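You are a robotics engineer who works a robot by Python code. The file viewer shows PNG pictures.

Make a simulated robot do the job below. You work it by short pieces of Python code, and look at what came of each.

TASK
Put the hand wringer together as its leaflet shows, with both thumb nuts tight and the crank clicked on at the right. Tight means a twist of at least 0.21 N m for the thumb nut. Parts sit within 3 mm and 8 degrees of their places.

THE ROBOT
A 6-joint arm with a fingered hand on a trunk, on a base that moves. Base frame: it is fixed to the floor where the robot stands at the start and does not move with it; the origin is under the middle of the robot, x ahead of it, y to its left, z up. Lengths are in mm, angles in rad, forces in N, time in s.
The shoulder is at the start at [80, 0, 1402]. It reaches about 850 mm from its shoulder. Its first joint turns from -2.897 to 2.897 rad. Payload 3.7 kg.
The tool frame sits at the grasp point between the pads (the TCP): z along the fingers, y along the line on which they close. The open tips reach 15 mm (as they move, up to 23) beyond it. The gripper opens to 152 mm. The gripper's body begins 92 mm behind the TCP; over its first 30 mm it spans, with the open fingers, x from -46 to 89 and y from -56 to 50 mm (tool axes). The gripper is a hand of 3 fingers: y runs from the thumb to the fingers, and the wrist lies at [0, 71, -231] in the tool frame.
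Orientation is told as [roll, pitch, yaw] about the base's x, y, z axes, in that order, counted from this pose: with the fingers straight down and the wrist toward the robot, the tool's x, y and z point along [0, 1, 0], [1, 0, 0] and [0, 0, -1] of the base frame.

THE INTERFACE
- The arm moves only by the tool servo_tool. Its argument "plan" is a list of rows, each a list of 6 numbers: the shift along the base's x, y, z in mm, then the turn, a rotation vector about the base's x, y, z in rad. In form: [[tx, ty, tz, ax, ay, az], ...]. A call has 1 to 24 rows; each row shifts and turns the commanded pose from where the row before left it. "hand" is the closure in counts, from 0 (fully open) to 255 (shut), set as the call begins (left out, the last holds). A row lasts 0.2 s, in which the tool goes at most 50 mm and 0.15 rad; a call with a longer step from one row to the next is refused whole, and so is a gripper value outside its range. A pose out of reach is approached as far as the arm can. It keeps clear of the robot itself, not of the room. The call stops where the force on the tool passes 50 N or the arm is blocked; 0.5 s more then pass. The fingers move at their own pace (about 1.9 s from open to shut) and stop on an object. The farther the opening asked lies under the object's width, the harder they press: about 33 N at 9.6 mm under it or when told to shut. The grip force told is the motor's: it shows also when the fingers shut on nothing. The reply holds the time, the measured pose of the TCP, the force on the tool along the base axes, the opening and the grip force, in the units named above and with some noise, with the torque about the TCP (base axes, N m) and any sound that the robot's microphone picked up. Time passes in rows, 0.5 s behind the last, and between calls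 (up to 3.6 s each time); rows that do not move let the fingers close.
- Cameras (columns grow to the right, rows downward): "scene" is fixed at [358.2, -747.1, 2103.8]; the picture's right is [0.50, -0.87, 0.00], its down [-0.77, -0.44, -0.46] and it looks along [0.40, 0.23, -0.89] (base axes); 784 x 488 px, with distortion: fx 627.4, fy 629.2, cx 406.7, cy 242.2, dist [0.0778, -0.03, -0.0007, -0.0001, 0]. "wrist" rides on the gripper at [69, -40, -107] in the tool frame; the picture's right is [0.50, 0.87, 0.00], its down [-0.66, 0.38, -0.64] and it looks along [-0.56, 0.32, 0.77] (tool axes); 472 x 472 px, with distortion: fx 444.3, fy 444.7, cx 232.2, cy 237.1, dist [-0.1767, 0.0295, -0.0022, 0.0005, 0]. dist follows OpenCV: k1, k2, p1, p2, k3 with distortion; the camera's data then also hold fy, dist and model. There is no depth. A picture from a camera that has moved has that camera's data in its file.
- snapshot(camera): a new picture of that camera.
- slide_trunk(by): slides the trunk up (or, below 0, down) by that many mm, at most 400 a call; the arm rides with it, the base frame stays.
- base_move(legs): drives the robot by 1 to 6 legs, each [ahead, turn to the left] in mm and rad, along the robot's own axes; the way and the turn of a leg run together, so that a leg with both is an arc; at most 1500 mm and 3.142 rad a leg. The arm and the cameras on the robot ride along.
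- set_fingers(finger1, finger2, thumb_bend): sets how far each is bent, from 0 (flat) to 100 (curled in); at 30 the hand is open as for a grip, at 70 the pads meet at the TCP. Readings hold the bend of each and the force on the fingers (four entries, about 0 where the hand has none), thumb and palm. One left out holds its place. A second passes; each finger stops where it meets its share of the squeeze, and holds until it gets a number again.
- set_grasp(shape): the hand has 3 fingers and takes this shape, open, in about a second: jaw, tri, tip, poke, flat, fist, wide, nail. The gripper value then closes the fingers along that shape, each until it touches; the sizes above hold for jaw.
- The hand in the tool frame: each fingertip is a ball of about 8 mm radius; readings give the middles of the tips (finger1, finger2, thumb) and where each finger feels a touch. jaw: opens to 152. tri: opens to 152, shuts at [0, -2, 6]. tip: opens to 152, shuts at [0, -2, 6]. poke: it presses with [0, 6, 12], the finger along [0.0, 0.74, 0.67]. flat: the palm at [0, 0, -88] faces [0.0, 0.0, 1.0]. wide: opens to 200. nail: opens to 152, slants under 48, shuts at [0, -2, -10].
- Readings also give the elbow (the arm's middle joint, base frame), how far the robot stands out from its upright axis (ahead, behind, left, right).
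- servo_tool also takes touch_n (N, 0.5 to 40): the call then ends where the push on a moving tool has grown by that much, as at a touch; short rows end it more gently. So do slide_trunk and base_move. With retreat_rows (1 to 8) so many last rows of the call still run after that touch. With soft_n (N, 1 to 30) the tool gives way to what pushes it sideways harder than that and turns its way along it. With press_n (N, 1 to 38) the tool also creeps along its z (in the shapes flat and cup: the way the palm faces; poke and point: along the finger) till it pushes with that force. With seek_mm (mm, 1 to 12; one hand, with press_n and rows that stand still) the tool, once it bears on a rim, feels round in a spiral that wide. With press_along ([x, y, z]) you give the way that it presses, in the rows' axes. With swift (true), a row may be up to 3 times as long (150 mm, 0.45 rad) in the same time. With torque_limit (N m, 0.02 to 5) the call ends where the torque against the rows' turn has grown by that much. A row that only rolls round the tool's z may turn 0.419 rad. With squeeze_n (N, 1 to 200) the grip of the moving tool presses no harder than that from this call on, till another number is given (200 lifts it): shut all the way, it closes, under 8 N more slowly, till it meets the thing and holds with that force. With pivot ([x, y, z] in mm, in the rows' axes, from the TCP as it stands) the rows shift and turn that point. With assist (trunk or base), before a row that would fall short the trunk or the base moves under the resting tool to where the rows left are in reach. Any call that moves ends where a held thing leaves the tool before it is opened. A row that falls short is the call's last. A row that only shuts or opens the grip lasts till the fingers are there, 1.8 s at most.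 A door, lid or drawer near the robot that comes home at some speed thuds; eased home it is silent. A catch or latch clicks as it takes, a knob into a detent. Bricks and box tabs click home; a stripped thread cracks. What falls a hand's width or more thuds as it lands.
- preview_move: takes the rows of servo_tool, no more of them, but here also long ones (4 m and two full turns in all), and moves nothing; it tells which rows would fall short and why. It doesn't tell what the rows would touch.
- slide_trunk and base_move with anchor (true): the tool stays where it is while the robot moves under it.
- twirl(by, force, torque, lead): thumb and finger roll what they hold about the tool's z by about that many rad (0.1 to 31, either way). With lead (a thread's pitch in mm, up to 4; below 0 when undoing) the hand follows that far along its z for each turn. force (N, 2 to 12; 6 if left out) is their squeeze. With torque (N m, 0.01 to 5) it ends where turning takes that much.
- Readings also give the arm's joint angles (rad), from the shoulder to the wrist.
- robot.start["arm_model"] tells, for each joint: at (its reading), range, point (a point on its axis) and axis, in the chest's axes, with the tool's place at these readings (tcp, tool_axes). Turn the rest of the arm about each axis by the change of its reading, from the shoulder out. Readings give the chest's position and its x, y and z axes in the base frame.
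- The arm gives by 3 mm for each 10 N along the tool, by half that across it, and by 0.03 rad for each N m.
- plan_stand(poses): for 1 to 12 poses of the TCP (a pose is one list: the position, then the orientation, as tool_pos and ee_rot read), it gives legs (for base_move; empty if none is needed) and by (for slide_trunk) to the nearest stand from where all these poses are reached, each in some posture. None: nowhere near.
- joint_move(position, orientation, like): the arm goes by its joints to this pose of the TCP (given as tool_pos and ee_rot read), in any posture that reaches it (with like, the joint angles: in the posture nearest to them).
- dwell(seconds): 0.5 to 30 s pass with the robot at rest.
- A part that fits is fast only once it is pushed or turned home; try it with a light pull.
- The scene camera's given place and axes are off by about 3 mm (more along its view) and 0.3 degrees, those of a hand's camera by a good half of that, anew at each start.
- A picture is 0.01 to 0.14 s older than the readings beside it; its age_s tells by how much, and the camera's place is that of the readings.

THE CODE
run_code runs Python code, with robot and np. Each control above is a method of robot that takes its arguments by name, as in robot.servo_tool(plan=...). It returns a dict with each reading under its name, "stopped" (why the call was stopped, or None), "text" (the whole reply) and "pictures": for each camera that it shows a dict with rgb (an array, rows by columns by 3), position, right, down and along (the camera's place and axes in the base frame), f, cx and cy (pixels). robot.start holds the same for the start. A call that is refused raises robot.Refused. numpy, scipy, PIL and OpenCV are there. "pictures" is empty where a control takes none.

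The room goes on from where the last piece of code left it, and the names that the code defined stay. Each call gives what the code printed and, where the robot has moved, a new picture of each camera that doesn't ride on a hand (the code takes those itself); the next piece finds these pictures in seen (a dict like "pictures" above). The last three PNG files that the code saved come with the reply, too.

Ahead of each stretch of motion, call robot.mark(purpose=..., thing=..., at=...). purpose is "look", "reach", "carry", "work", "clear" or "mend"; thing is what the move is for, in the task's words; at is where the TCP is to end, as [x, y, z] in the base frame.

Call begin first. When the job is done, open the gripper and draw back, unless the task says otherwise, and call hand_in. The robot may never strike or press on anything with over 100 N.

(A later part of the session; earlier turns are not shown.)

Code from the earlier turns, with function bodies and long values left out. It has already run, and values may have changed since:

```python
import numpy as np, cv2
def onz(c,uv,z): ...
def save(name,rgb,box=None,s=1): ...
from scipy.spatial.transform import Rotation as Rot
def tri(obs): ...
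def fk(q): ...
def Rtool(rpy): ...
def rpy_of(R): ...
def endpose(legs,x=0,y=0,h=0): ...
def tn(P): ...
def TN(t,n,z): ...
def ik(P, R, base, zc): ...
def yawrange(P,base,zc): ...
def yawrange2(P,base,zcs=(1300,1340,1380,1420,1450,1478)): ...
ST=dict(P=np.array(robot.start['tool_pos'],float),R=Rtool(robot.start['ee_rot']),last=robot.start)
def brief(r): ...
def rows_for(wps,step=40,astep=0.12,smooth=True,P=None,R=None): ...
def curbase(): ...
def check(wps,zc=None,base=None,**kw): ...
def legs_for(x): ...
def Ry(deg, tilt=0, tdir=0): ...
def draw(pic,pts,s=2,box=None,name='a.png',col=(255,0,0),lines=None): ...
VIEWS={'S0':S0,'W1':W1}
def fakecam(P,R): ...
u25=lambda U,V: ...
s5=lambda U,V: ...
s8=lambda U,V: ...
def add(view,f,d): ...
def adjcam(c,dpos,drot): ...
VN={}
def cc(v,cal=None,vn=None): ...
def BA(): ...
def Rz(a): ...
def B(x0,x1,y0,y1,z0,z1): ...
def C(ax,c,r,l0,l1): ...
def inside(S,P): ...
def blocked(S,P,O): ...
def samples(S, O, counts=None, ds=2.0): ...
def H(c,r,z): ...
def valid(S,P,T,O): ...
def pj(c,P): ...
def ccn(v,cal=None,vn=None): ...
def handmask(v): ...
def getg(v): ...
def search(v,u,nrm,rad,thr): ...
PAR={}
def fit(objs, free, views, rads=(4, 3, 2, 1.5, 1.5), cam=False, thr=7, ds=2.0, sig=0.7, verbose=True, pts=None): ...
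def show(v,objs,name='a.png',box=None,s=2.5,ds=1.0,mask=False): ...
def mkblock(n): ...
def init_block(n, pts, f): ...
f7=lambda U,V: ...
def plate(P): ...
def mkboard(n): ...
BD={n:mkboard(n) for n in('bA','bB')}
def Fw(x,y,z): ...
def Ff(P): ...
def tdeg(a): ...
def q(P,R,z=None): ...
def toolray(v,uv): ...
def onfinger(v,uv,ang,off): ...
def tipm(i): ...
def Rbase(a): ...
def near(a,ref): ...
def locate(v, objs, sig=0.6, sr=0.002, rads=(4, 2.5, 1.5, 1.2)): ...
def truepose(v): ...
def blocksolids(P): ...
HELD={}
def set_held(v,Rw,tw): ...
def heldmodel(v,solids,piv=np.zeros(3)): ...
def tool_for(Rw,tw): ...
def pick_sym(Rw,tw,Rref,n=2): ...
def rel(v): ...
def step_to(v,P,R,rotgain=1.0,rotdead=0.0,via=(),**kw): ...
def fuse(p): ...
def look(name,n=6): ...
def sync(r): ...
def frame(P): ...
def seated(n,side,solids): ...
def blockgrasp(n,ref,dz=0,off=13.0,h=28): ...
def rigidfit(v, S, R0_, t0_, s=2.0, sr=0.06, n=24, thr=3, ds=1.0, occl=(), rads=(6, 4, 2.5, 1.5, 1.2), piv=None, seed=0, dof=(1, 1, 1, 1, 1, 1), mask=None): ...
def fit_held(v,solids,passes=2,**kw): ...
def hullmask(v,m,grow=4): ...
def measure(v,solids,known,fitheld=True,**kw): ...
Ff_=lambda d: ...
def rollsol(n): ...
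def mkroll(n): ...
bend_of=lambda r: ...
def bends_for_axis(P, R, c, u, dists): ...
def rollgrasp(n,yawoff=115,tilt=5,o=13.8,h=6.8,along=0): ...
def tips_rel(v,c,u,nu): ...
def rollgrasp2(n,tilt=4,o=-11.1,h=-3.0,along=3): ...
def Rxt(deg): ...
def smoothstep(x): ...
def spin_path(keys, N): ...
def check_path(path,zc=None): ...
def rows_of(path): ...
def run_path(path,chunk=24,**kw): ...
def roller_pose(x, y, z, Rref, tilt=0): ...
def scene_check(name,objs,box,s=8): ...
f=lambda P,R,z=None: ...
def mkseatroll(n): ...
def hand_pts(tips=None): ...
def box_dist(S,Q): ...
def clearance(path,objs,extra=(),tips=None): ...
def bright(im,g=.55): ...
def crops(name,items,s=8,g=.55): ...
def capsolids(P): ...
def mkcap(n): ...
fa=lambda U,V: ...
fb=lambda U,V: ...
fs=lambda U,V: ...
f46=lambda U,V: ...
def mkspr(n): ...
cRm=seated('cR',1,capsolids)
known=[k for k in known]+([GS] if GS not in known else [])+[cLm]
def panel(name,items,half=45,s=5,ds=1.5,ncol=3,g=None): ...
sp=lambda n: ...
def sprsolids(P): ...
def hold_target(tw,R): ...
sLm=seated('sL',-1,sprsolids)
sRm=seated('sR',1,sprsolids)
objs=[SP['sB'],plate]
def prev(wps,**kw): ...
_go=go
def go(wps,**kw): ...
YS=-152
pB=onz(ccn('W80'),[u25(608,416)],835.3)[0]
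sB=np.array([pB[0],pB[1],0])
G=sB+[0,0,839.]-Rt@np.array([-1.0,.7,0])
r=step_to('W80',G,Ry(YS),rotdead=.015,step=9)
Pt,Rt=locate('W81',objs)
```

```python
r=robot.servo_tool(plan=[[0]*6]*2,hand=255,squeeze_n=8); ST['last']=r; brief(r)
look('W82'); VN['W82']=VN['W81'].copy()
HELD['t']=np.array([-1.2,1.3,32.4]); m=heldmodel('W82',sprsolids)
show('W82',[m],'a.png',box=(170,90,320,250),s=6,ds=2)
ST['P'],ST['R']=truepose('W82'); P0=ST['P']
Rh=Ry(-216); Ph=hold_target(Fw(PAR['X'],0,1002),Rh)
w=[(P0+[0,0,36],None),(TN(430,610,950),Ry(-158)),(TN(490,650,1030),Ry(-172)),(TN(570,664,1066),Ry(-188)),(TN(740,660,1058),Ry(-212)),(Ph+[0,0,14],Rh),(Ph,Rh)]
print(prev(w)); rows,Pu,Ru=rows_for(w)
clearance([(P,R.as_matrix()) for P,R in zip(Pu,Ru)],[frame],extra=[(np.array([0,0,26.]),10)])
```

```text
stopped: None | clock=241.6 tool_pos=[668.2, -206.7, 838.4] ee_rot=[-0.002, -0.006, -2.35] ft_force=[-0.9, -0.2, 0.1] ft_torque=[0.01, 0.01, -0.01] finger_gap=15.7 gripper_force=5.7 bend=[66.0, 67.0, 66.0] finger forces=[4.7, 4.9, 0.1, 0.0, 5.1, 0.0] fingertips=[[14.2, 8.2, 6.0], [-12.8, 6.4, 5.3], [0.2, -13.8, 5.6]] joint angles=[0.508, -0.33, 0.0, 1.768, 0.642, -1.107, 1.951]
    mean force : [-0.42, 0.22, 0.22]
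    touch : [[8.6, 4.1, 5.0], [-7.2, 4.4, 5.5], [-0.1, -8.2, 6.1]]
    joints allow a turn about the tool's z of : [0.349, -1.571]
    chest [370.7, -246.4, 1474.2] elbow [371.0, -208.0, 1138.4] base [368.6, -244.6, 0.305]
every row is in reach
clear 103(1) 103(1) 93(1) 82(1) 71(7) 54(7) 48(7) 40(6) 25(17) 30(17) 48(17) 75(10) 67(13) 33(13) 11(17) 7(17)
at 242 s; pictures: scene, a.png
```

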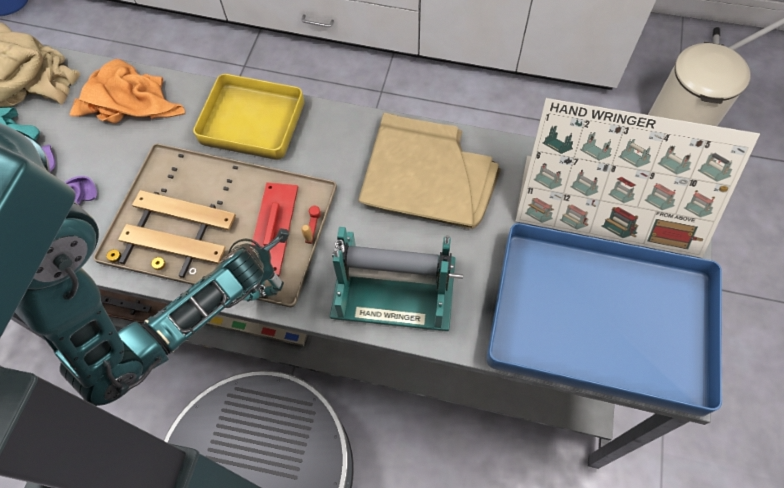

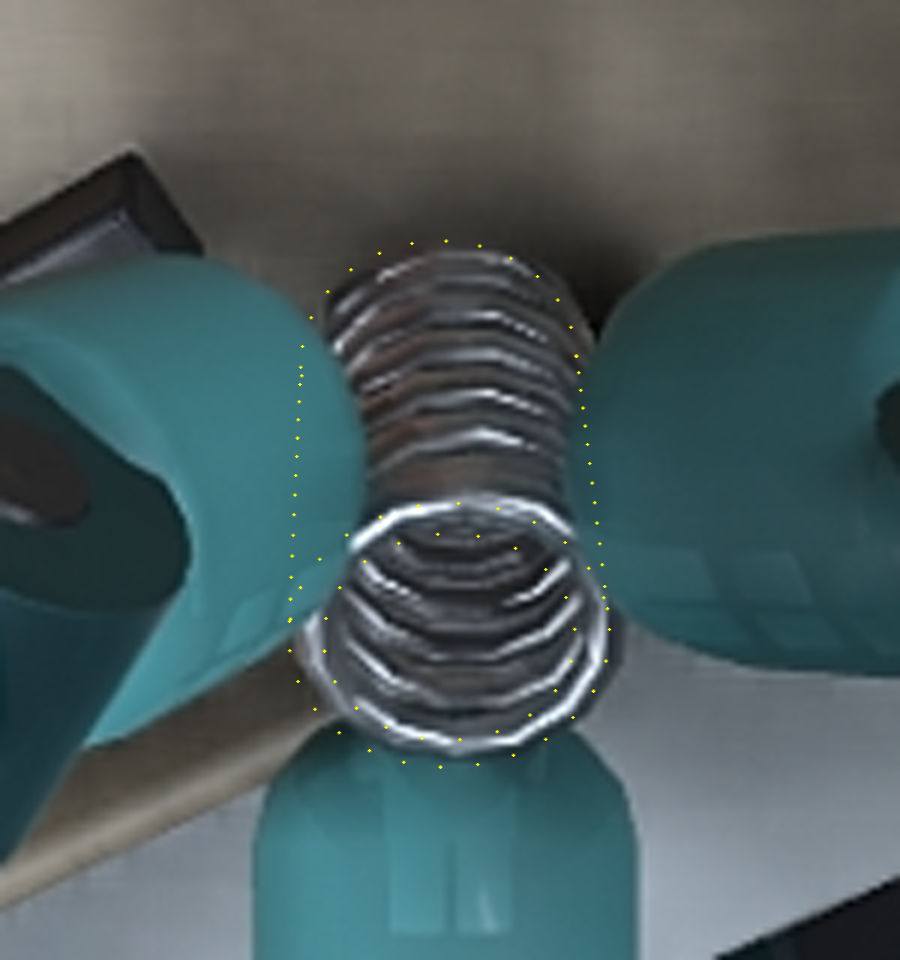

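```python
HELD['t']=np.array([-0.75,1.75,32.4]); Ph=hold_target(Fw(PAR['X'],0,1002),Rh)
w=[(P0+[0,0,36],None),(TN(430,610,950),Ry(-158)),(TN(490,650,1030),Ry(-172)),(TN(570,664,1066),Ry(-188)),(TN(740,660,1058),Ry(-212)),(Ph+[0,0,14],Rh),(Ph,Rh)]
robot.mark(purpose='carry',thing='second spring',at=[float(x) for x in Ph-[0,0,20]])
r=go(w)
m,pf=measure('W83',sprsolids,known,fitheld=False)
show('W83',[frame,m,cRm],'a.png',box=(100,20,372,280),s=4.3,ds=2)
```

```text
stopped: None | clock=245.1 tool_pos=[866.6, -549.6, 1035.6] ee_rot=[-0.002, -0.003, 2.815] ft_force=[0.0, -0.6, -0.4] ft_torque=[-0.02, 0.01, -0.07] finger_gap=15.8 gripper_force=7.9 bend=[67.0, 67.0, 66.0] finger forces=[6.4, 6.2, 0.0, 0.1, 7.2, 0.0] fingertips=[[13.3, 8.3, 5.2], [-12.4, 7.3, 5.3], [0.1, -14.5, 4.8]] joint angles=[1.023, 0.559, 0.0, 1.384, 0.258, -1.293, 2.766]
    touch : [[9.0, 3.9, 4.5], [-7.2, 3.9, 5.3], [-0.1, -8.7, 4.3]]
    joints allow a turn about the tool's z of : [0.175, -1.745]
    chest [370.6, -246.0, 1474.3] elbow [607.0, -358.6, 1202.6] base [368.6, -244.6, 0.305]
    meas-cmd [-0.6 -0.7  1.2] [ 0.003  0.002 -0.004]
locate W83 1738 0.31 [-0.035   0.3672  0.0538 -0.0025 -0.0005 -0.0003]
part in frame [ 107.     -0.65 1002.21] rot deg [ -0.06   0.02 -41.97]
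at 245 s; pictures: scene, a.png
```

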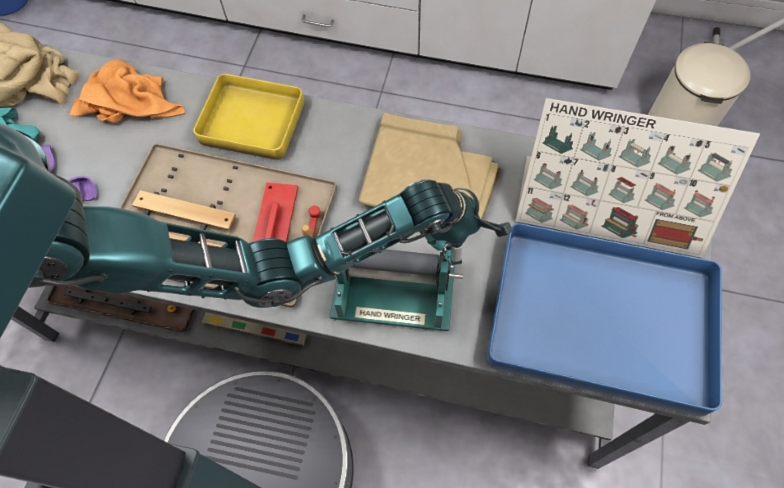

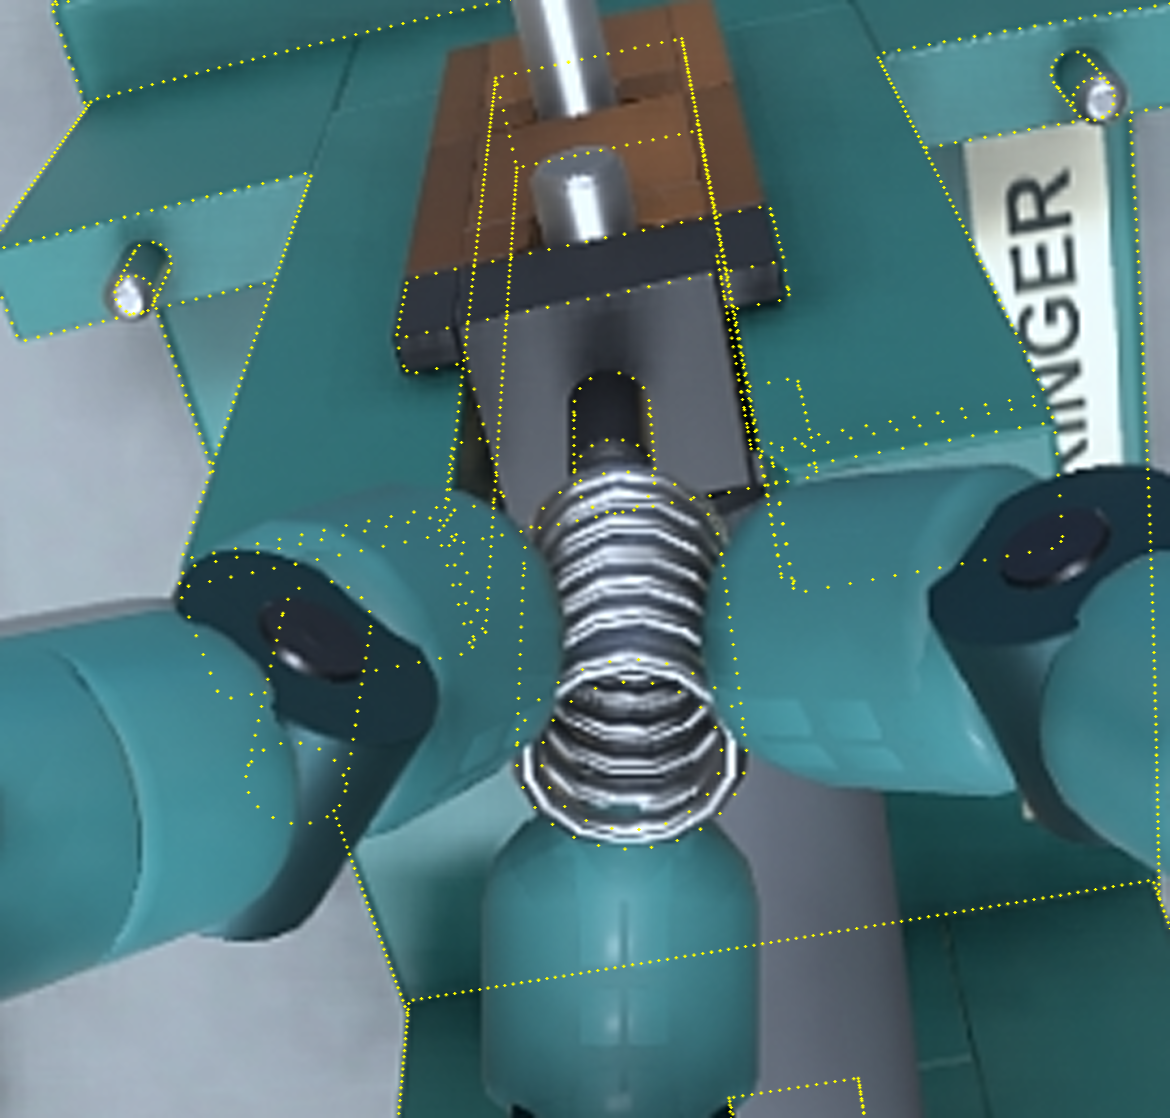

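```python
Pt,Rt=truepose('W83')
P1=hold_target(Fw(PAR['X']+.7,0.3,992),Rt); P2=hold_target(Fw(PAR['X']+.7,0.3,980.6),Rt); print(P2)
r=step_to('W83',P2,Rt,via=[(P1,None)],step=5,touch_n=2)
m,pf=measure('W84',sprsolids,known,fitheld=False)
Pt,Rt=truepose('W84'); print([Ff(Pt+Rt@t).round(1) for t in VIEWS['W84']['tips']])
show('W84',[frame,m,cRm],'a.png',box=(100,20,372,280),s=4.3,ds=2)
```

```text
[ 867.75132132 -549.42697945 1012.99808608]
stopped: None | clock=246.8 tool_pos=[866.2, -548.5, 1011.9] ee_rot=[-0.002, 0.002, 2.817] ft_force=[-0.6, 1.2, 0.2] ft_torque=[0.0, -0.04, 0.01] finger_gap=15.6 gripper_force=8.4 bend=[67.0, 67.0, 66.0] finger forces=[6.4, 6.0, 0.0, 0.0, 7.0, 0.1] fingertips=[[13.3, 8.3, 5.2], [-11.3, 6.9, 6.5], [0.1, -14.5, 4.8]] joint angles=[1.018, 0.539, 0.0, 1.332, 0.262, -1.22, 2.751]
    touch : [[9.8, 4.2, 5.4], [-7.7, 4.4, 6.2], [0.3, -8.8, 4.7]]
    joints allow a turn about the tool's z of : [0.175, -1.571]
    chest [370.8, -246.7, 1474.3] elbow [601.2, -354.4, 1200.3] base [368.6, -244.6, 0.305]
    meas-cmd [-1.6  0.9 -1.1] [ 0.001 -0.004  0.002]
locate W84 1612 0.33 [ 0.7053  1.2454  0.3551 -0.0031  0.0009 -0.0006]
part in frame [105.31   1.48 979.63] rot deg [  0.09  -0.11 -41.89]
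[array([ 111.3,  -12.8, 1006.8]), array([  94. ,    4.7, 1005.5]), array([ 116.7,   13. , 1007.3])]
at 247 s; pictures: scene, a.png
```

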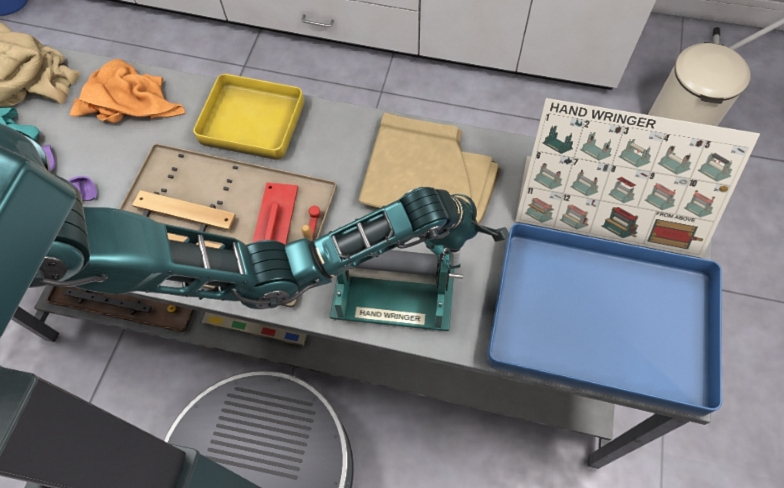

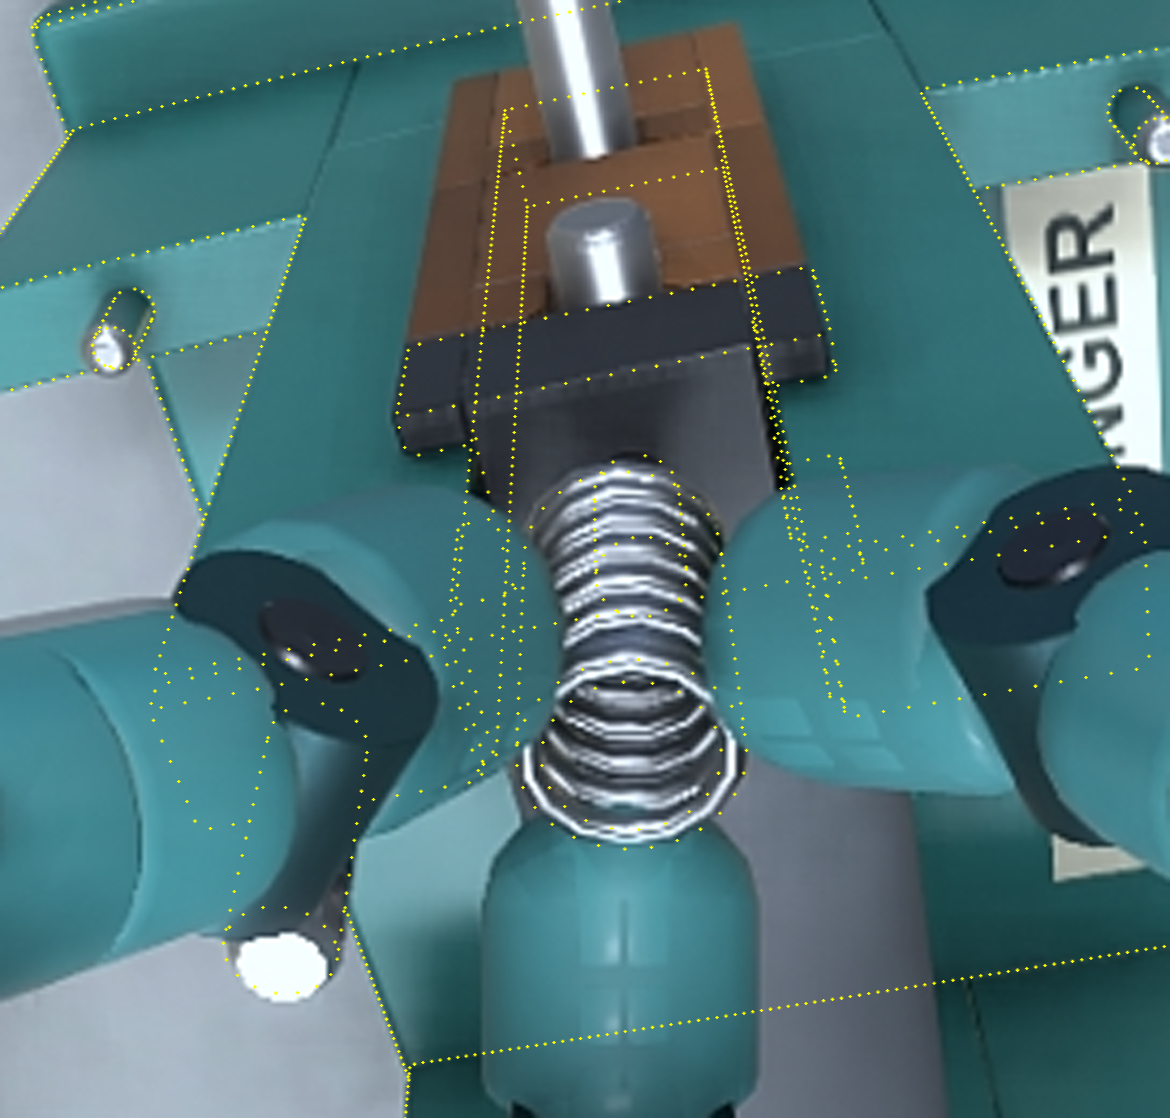

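```python
robot.mark(purpose='clear',thing='second spring',at=[float(x) for x in ST['P']+[0,0,35]])
r=robot.servo_tool(plan=[[0]*6],hand=213); ST['last']=r; print(r['finger forces'],r['ft_force'])
look('W85'); locate('W85',known)
show('W85',[sRm,sLm],'a.png',s=2.8,ds=2)
```

```text
[0.2, 0.0, 0.1, 0.0, 0.0, 0.0] [0.2, -0.9, 0.9]
locate W85 1664 0.34 [ 0.6829  1.3217  0.3747 -0.0034  0.0009 -0.0007]
at 248 s; pictures: scene, a.png
```

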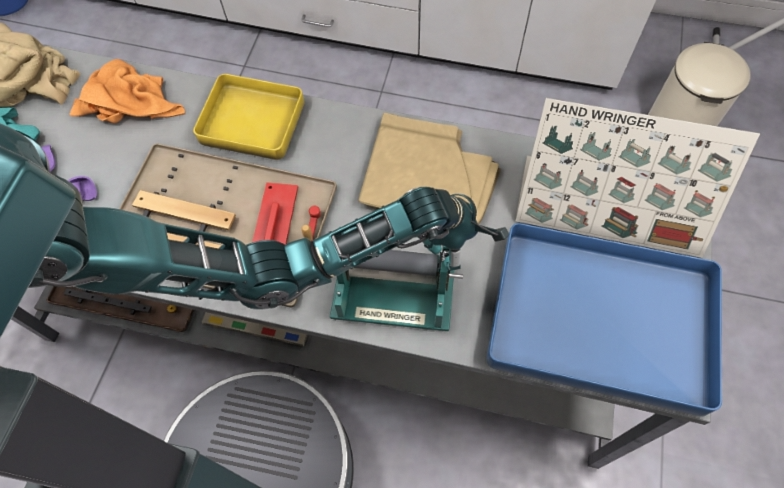

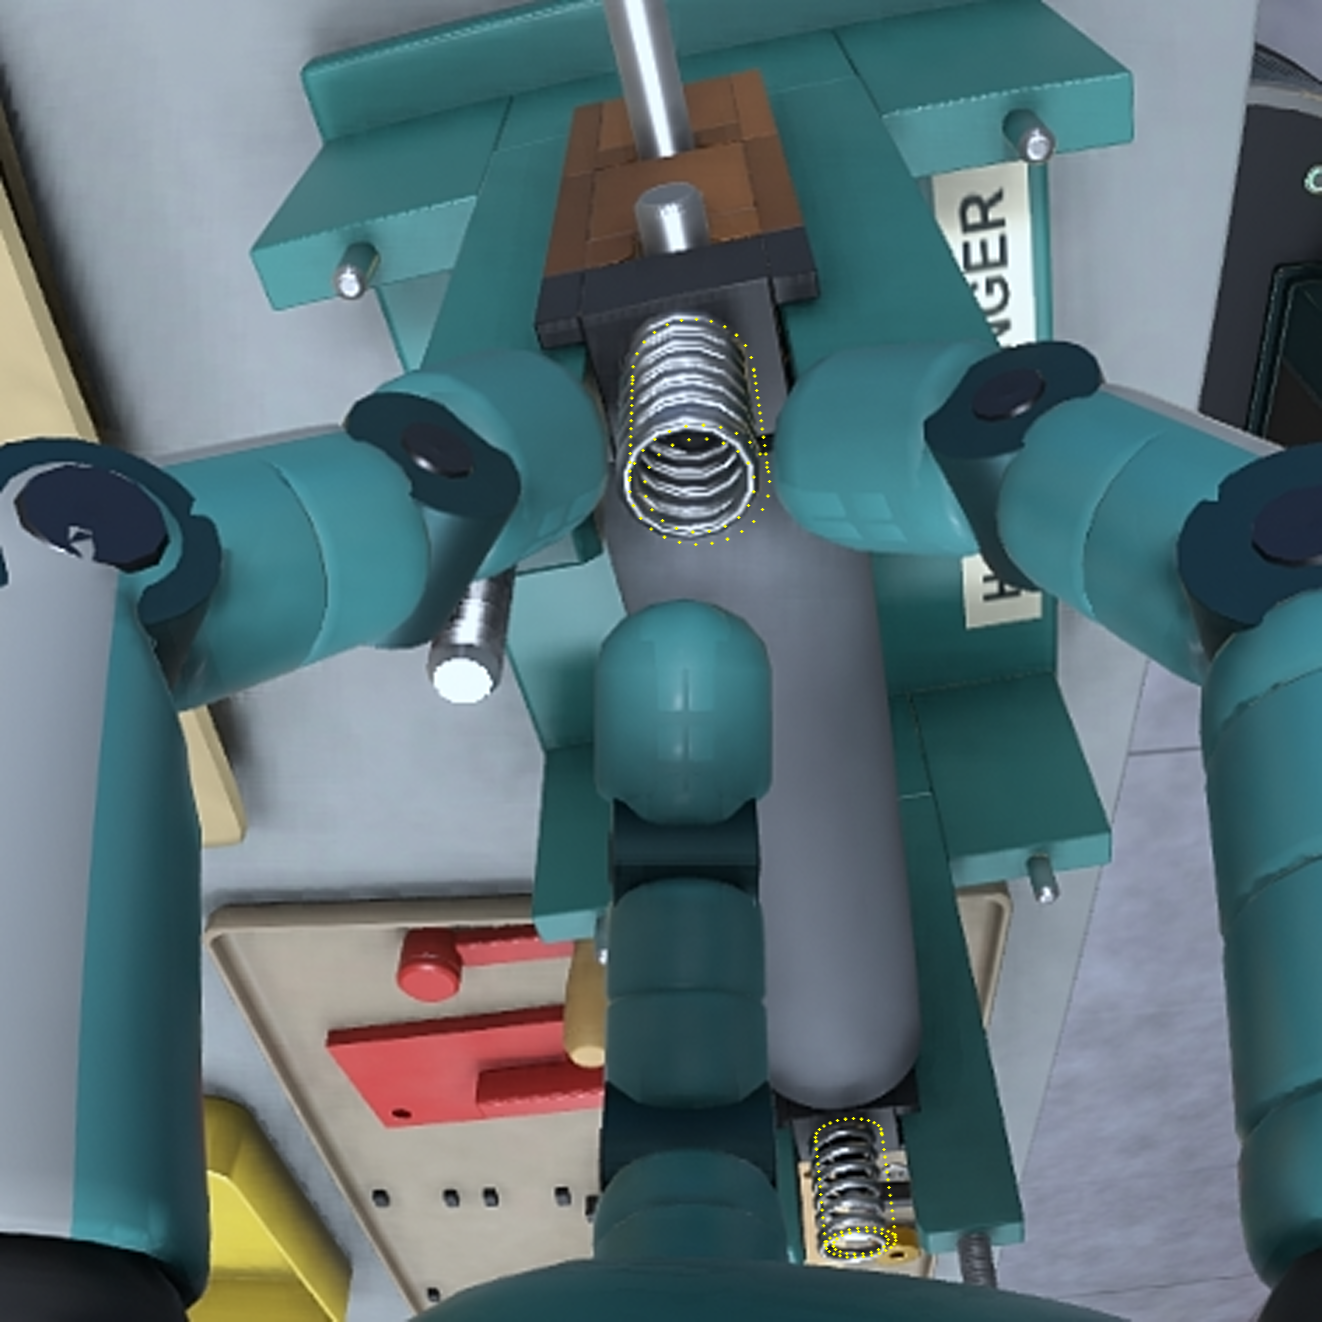

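```python
PAR.update(sLdy=1.4,sLdx=.5,sRdy=1.0)
known+= [sLm,sRm]
ST['P'],ST['R']=truepose('W85'); P0=ST['P']
pc=np.array([PAR['px'],PAR['py_'],0]); YP=tdeg(PAR['pa'])-90; print(tn(pc),YP)
Rg=Ry(YP); Gp=pc-Rg@np.array([0,1.6,0])
w=[(P0+[0,0,36],None),(TN(740,664,1060),Ry(-208)),(TN(570,690,1060),Ry(-170)),(TN(440,722,1000),Ry(-125)),(TN(378,737,915),Ry(YP-6)),(Gp+[0,0,866],Rg)]
print(prev(w+[(Gp+[0,0,831],Rg)])); check(w); rows,Pu,Ru=rows_for(w)
tips=np.array([[39,22.5,6.3],[-39,22.5,6.3],[0,-45,6.3]])
def crank_rough(P): return [C(2,(829,-222),12,807,868)],np.eye(3),np.zeros(3)
clearance([(P,R.as_matrix()) for P,R in zip(Pu,Ru)],[frame,crank_rough],tips=tips)
```

```text
[370. 737.   0.] -83.51808025779982
every row is in reach
22 rows: ['0.25/520/q7 2.8', '0.23/512/q7 2.8', '0.25/488/q7 2.7', '0.30/465/q7 2.7', '0.36/449/q7 2.6', '0.41/434/q7 2.6', '0.36/421/q7 2.5', '0.32/409/q7 2.5', '0.28/399/q7 2.5', '0.26/398/q7 2.4', '0.25/401/q7 2.3', '0.24/405/q7 2.3', '0.23/410/q7 2.2', '0.22/416/q7 2.1', '0.21/423/q7 2.1', '0.20/432/q7 2.0', '0.20/446/q7 1.9', '0.19/461/q7 1.8', '0.19/476/q7 1.7', '0.19/491/q7 1.6', '0.19/507/q7 1.4', '0.26/533/q7 1.3', '0.31/547/q7 1.2']
clear 3(5) 19(5) 17(13) 35(13) 65(13) 61(10) 47(9) 43(9) 49(9) 44(5) 32(5) 29(5) 36(5) 53(5) 70(6) 90(6) 100(5) 86(5) 74(5) 68(9) 59(9) 48(9) 46(10)
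at 248 s; pictures: scene
```

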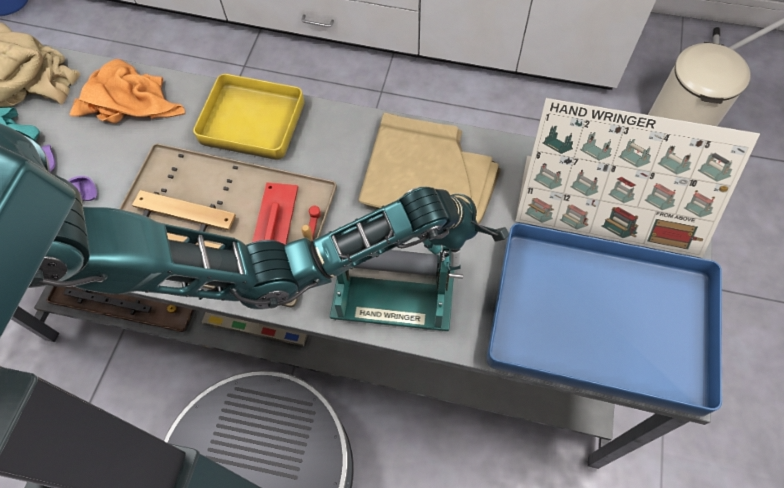

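```python
robot.mark(purpose='reach',thing='top plate',at=[float(x) for x in Gp+[0,0,831.5]])
r=go(w,hand=135,squeeze_n=200)
look('W86'); Pt,Rt=locate('W86',[plate,BD['bA'],BD['bB']]); print(Pt-Gp,Pt-np.array(r['tool_pos']),np.degrees(Rot.from_matrix(Rt@Rg.T).as_rotvec()))
show('W86',[plate,BD['bA'],BD['bB']],'a.png',s=2.5,ds=2)
```

```text
stopped: None | clock=252.7 tool_pos=[812.9, -129.8, 864.6] ee_rot=[-0.005, -0.003, -1.151] ft_force=[-0.3, 0.7, 0.0] ft_torque=[-0.02, 0.01, -0.02] finger_gap=71.4 gripper_force=0.1 bend=[52.0, 51.0, 51.0] finger forces=[0.0, 0.0, 0.1, 0.1, 0.0, 0.1] fingertips=[[38.5, 22.1, 6.3], [-38.0, 22.1, 5.5], [0.1, -43.5, 5.7]] joint angles=[0.234, 0.318, 0.0, 1.143, 0.651, -1.705, 1.234]
    joints allow a turn about the tool's z of : [1.571, -4.363]
    chest [370.9, -246.2, 1474.3] elbow [585.7, -211.6, 1159.7] base [368.6, -244.6, 0.305]
    meas-cmd [-0.2 -0.2 -1.4] [-0.005  0.003  0.001]
locate W86 430 0.45 [-0.7326  0.623   0.6925  0.005   0.0005 -0.0028]
[ -0.17622963   0.06170915 865.82313079] [0.06130129 0.2677537  1.22313079] [ 0.02944129  0.17036384 -0.07108054]
at 253 s; pictures: scene, a.png
```

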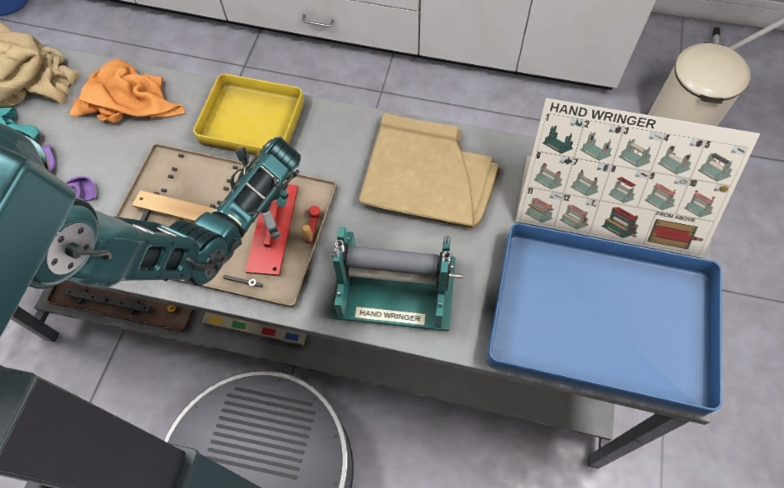

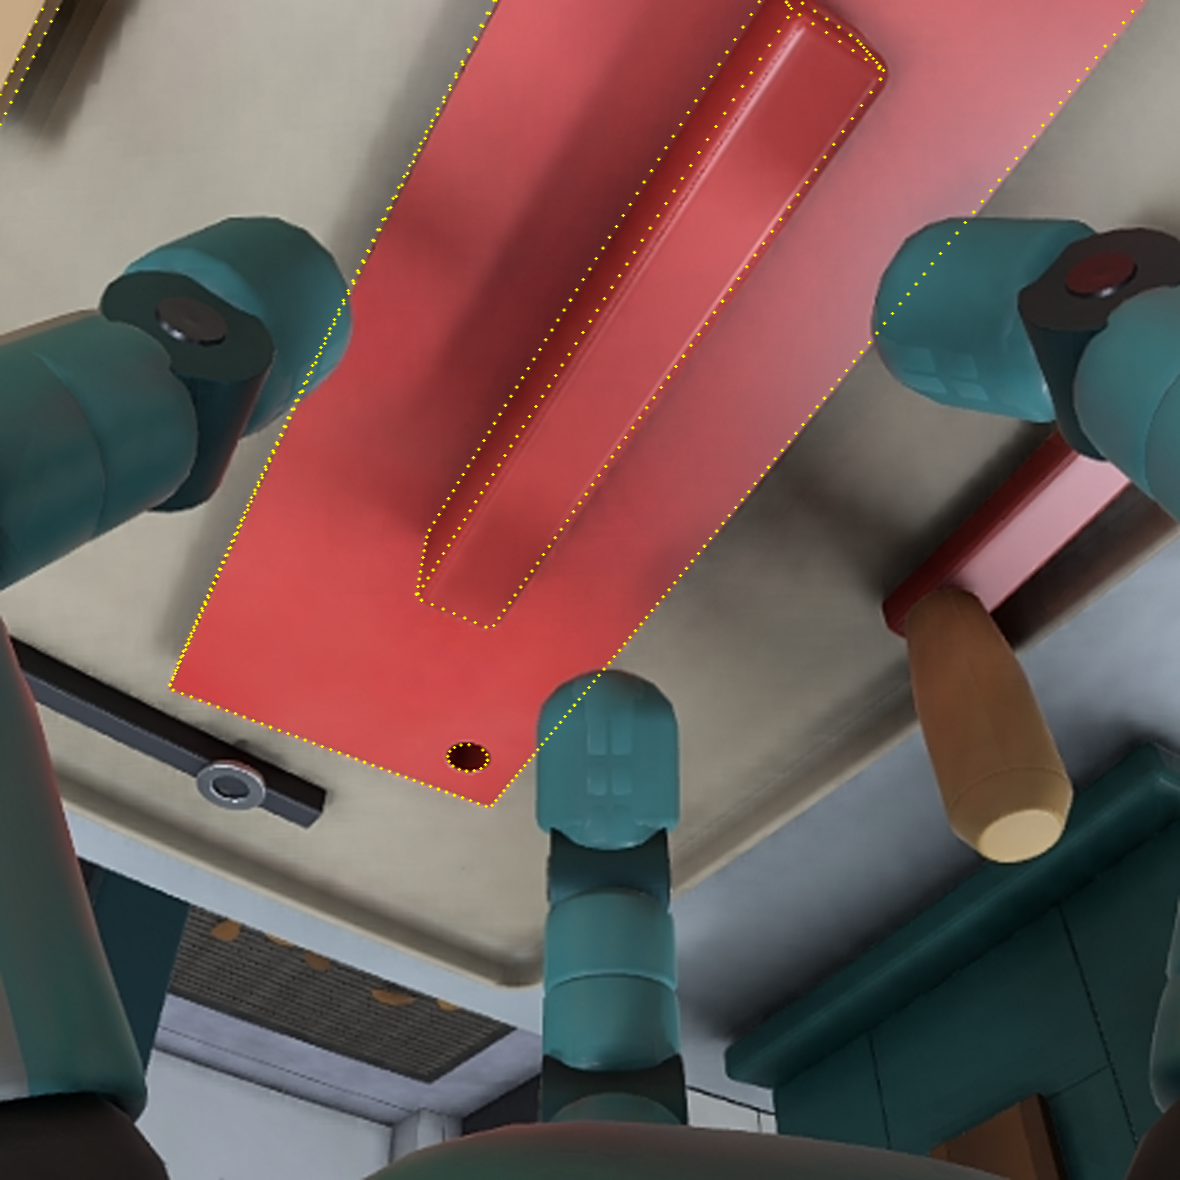

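```python
G=Gp+[0,0,832.2]
r=step_to('W86',G,Rg,rotdead=.012,step=12)
look('W87'); Pt,Rt=locate('W87',[plate,BD['bA'],BD['bB']]); print(Pt-G,Pt-np.array(r['tool_pos']),np.degrees(Rot.from_matrix(Rt@Rg.T).as_rotvec()))
print(((Pt+VIEWS['W87']['tips']@Rt.T-pc)@Rz(PAR['pa'])).round(1))
show('W87',[plate],'a.png',s=2.5,ds=2)
```

```text
stopped: None | clock=253.9 tool_pos=[810.6, -130.4, 832.0] ee_rot=[-0.003, -0.002, -1.154] ft_force=[-0.1, 1.2, -0.2] ft_torque=[0.0, -0.01, 0.0] finger_gap=71.4 gripper_force=0.0 bend=[52.0, 51.0, 51.0] finger forces=[0.0, 0.0, 0.1, 0.2, 0.0, 0.1] fingertips=[[38.5, 22.1, 6.3], [-38.0, 22.1, 5.5], [0.1, -43.5, 5.7]] joint angles=[0.236, 0.356, 0.0, 0.948, 0.646, -1.581, 1.141]
    joints allow a turn about the tool's z of : [1.571, -1.745]
    chest [370.6, -246.4, 1474.3] elbow [599.0, -212.1, 1164.2] base [368.6, -244.6, 0.305]
    meas-cmd [-2.6 -0.8 -0.2] [-0.004 -0.001 -0.001]
locate W87 335 0.28 [-0.7447  1.0265 -0.3354 -0.0001  0.0008 -0.0017]
[-2.01177003 -0.09741079 -0.48523991] [ 0.5257609   0.70863376 -0.28523991] [-0.24169615  0.15861559 -0.16013558]
[[ 36.5 -19.9 825.3]
 [-40.  -19.7 826.4]
 [ -1.7  45.8 825.9]]
at 254 s; pictures: scene, a.png
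```

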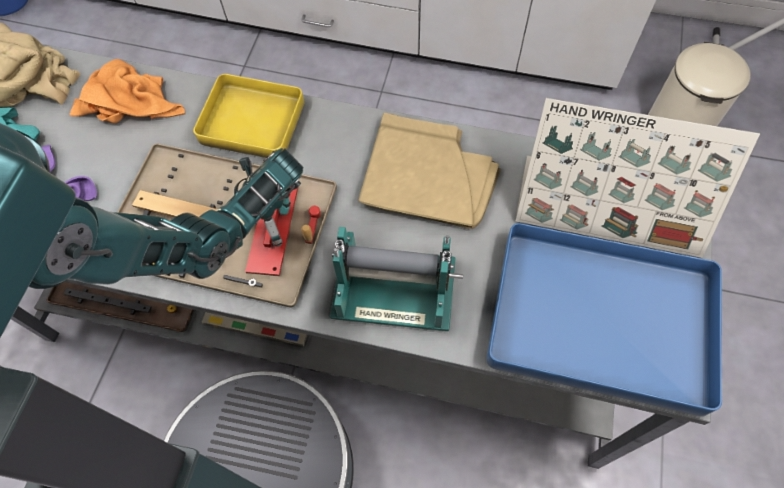

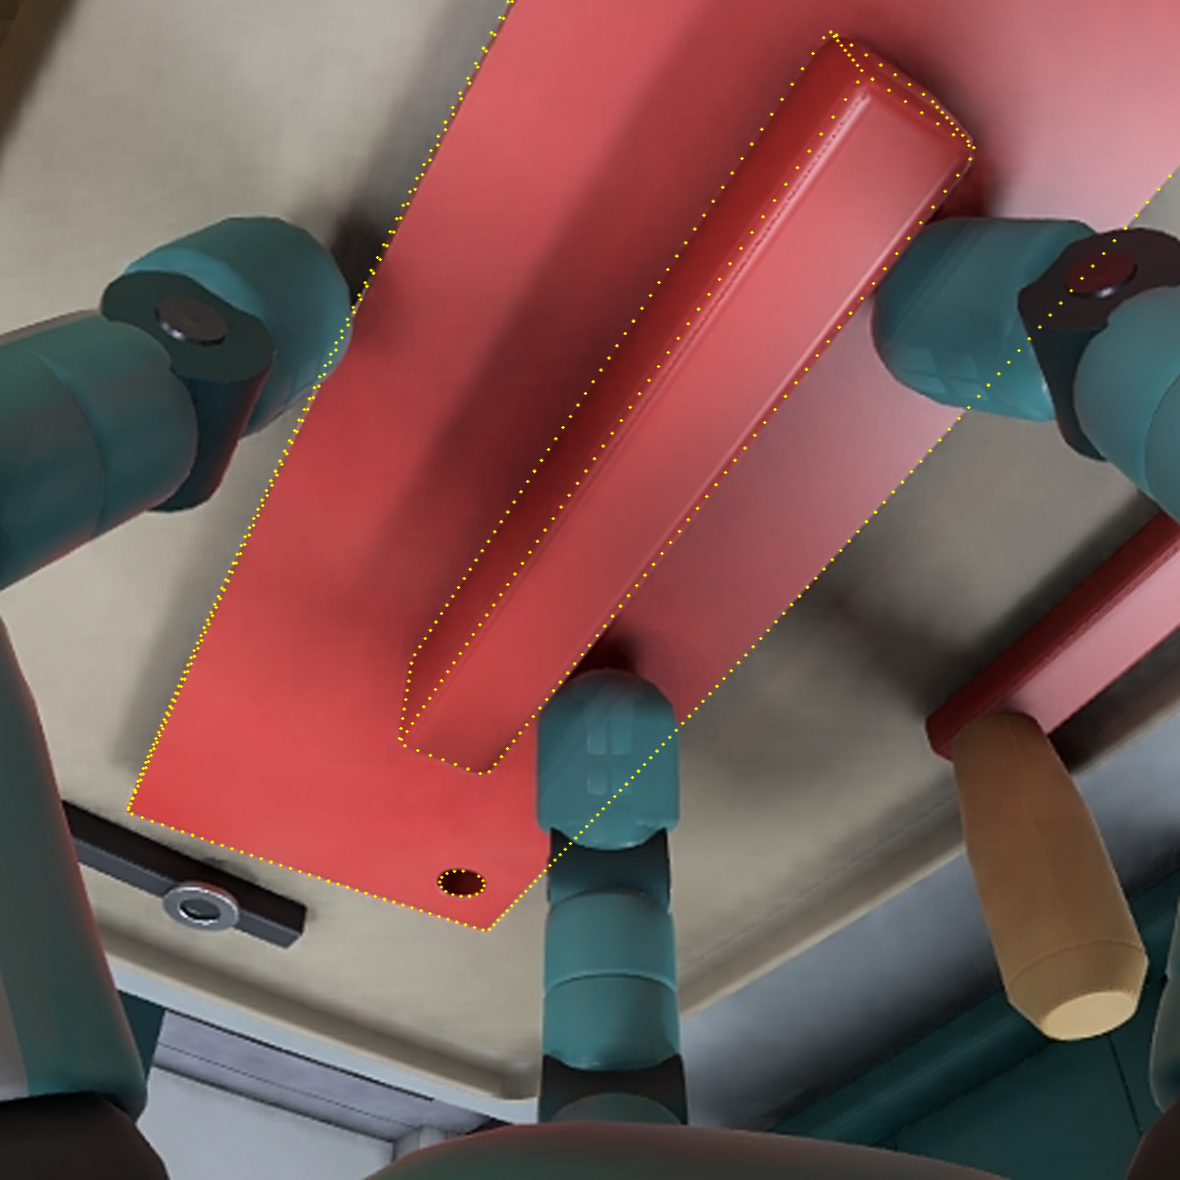

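```python
r=robot.set_fingers(finger1=57.8,finger2=57.8,thumb_bend=71); ST['last']=r; brief(r)
look('W88'); VN['W88']=VN['W87'].copy()
def platesolids(P): return plate(P)[0]
set_held('W88',Rz(PAR['pa']),np.array([PAR['px'],PAR['py_'],PAR['zt']]))
m=fit_held('W88',platesolids,n=8,s=1.,sr=.015,ds=2)
show('W88',[m],'a.png',s=2.5,ds=2)
```

```text
stopped: None | clock=255.2 tool_pos=[810.1, -129.5, 833.2] ee_rot=[-0.003, -0.003, -1.152] ft_force=[0.3, 1.7, 1.4] ft_torque=[-0.01, -0.01, -0.02] finger_gap=24.9 gripper_force=14.9 bend=[56.0, 56.0, 70.0] finger forces=[6.8, 7.1, 0.1, 0.1, 15.4, 0.0] fingertips=[[28.5, 16.1, 6.5], [-29.3, 17.2, 7.5], [0.4, -9.7, 7.8]] joint angles=[0.234, 0.354, 0.0, 0.953, 0.646, -1.581, 1.141]
    mean force : [0.01, 0.42, 0.42]
    touch : [[28.7, 11.7, 7.3], [-29.1, 11.2, 6.8], [0.3, -4.9, 7.6]]
    chest [370.4, -246.1, 1474.3] elbow [596.9, -208.0, 1165.4] base [368.6, -244.6, 0.305]
rigidfit W88 pts 262 scores [143, 142, 140, 140, 140, 125] dx [ 0.73 -0.14  0.81] [ 0.4  0.6 -0.3]
rigidfit W88 pts 262 scores [143, 143, 137, 113] dx [0.03 0.01 0.04] [ 0.  0. -0.]
held t [ 2.48  3.29 25.48] axes [[1.0, 0.004, 0.003], [0.004, -1.0, -0.013], [0.003, 0.013, -1.0]]
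at 255 s; pictures: scene, a.png
```

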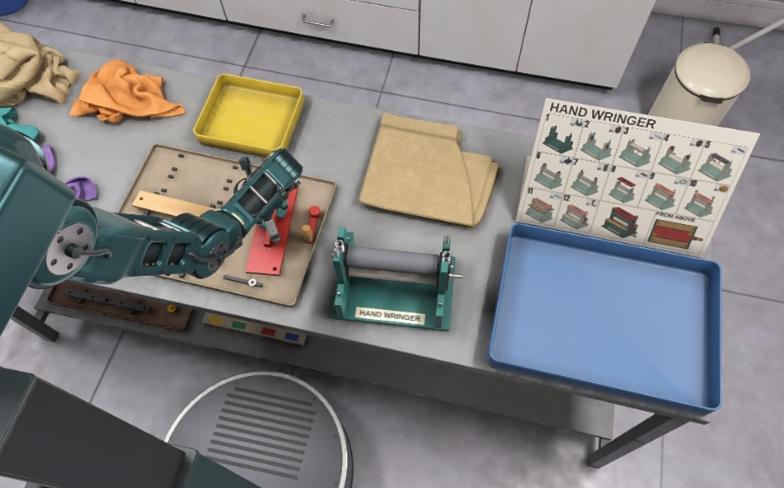

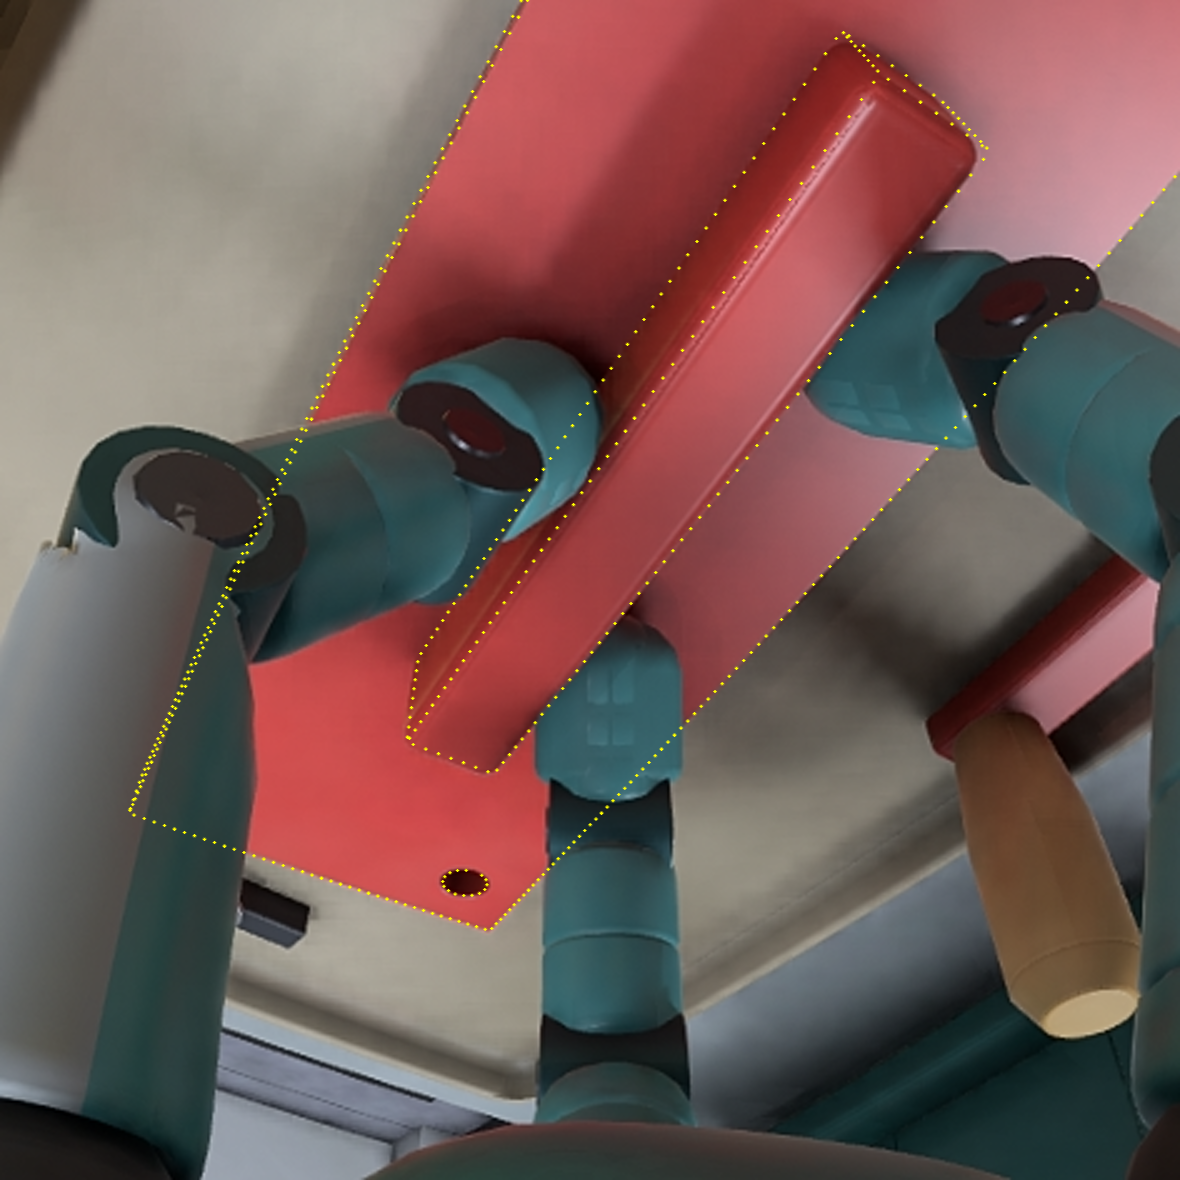

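```python
ST['P'],ST['R']=truepose('W88'); P0=ST['P']
Ph,Rh=pick_sym(Rz(PAR['fa']),Fw(0,0,1031),Ry(-174)); print(tn(Ph),tdeg(rpy_of(Rh)[2]))
ex=[(HELD['t']+HELD['R']@np.array([x,y,0.]),1) for x in np.linspace(-118,118,13) for y in(-38,-19,0,19,38)]
w=[(P0+[0,0,50],None),(TN(378,734,935),Ry(-95)),(TN(410,712,1015),Ry(-135)),(TN(450,690,1062),Ry(-162)),(TN(520,672,1070),Ry(-172)),(Ph+[0,0,10]+(TN(-30,3,0)-TN(0,0,0)),Rh),(Ph,Rh)]
print(prev(w,step=32)); check(w,step=32); rows,Pu,Ru=rows_for(w,step=32)
clearance([(P,R.as_matrix()) for P,R in zip(Pu,Ru)],[frame,crank_rough],extra=ex)
```

```text
[ 675.  654. 1056.] -174.0235303817297
every row is in reach
22 rows: ['0.43/569/q7 1.1', '0.37/558/q7 1.2', '0.26/537/q7 1.3', '0.21/512/q7 1.4', '0.18/489/q7 1.6', '0.20/473/q7 1.7', '0.21/457/q7 1.8', '0.23/441/q7 1.9', '0.25/425/q7 2.0', '0.26/410/q7 2.1', '0.27/395/q7 2.2', '0.27/381/q7 2.3', '0.27/368/q7 2.4', '0.27/355/q7 2.5', '0.25/344/q7 2.6', '0.24/345/q7 2.6', '0.23/348/q7 2.6', '0.22/359/q7 2.6', '0.22/375/q7 2.5', '0.22/393/q7 2.4', '0.22/412/q7 2.4', '0.25/434/q7 2.3', '0.27/446/q7 2.3']
clear 38(42) 38(42) 38(42) 37(42) 51(47) 60(47) 69(52) 81(52) 94(57) 104(62) 88(67) 68(72) 48(72) 35(72) 36(72) 39(67) 31(62) 24(52) 19(47) 17(37) 16(32) 11(80) 8(75)
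at 255 s; pictures: scene
```

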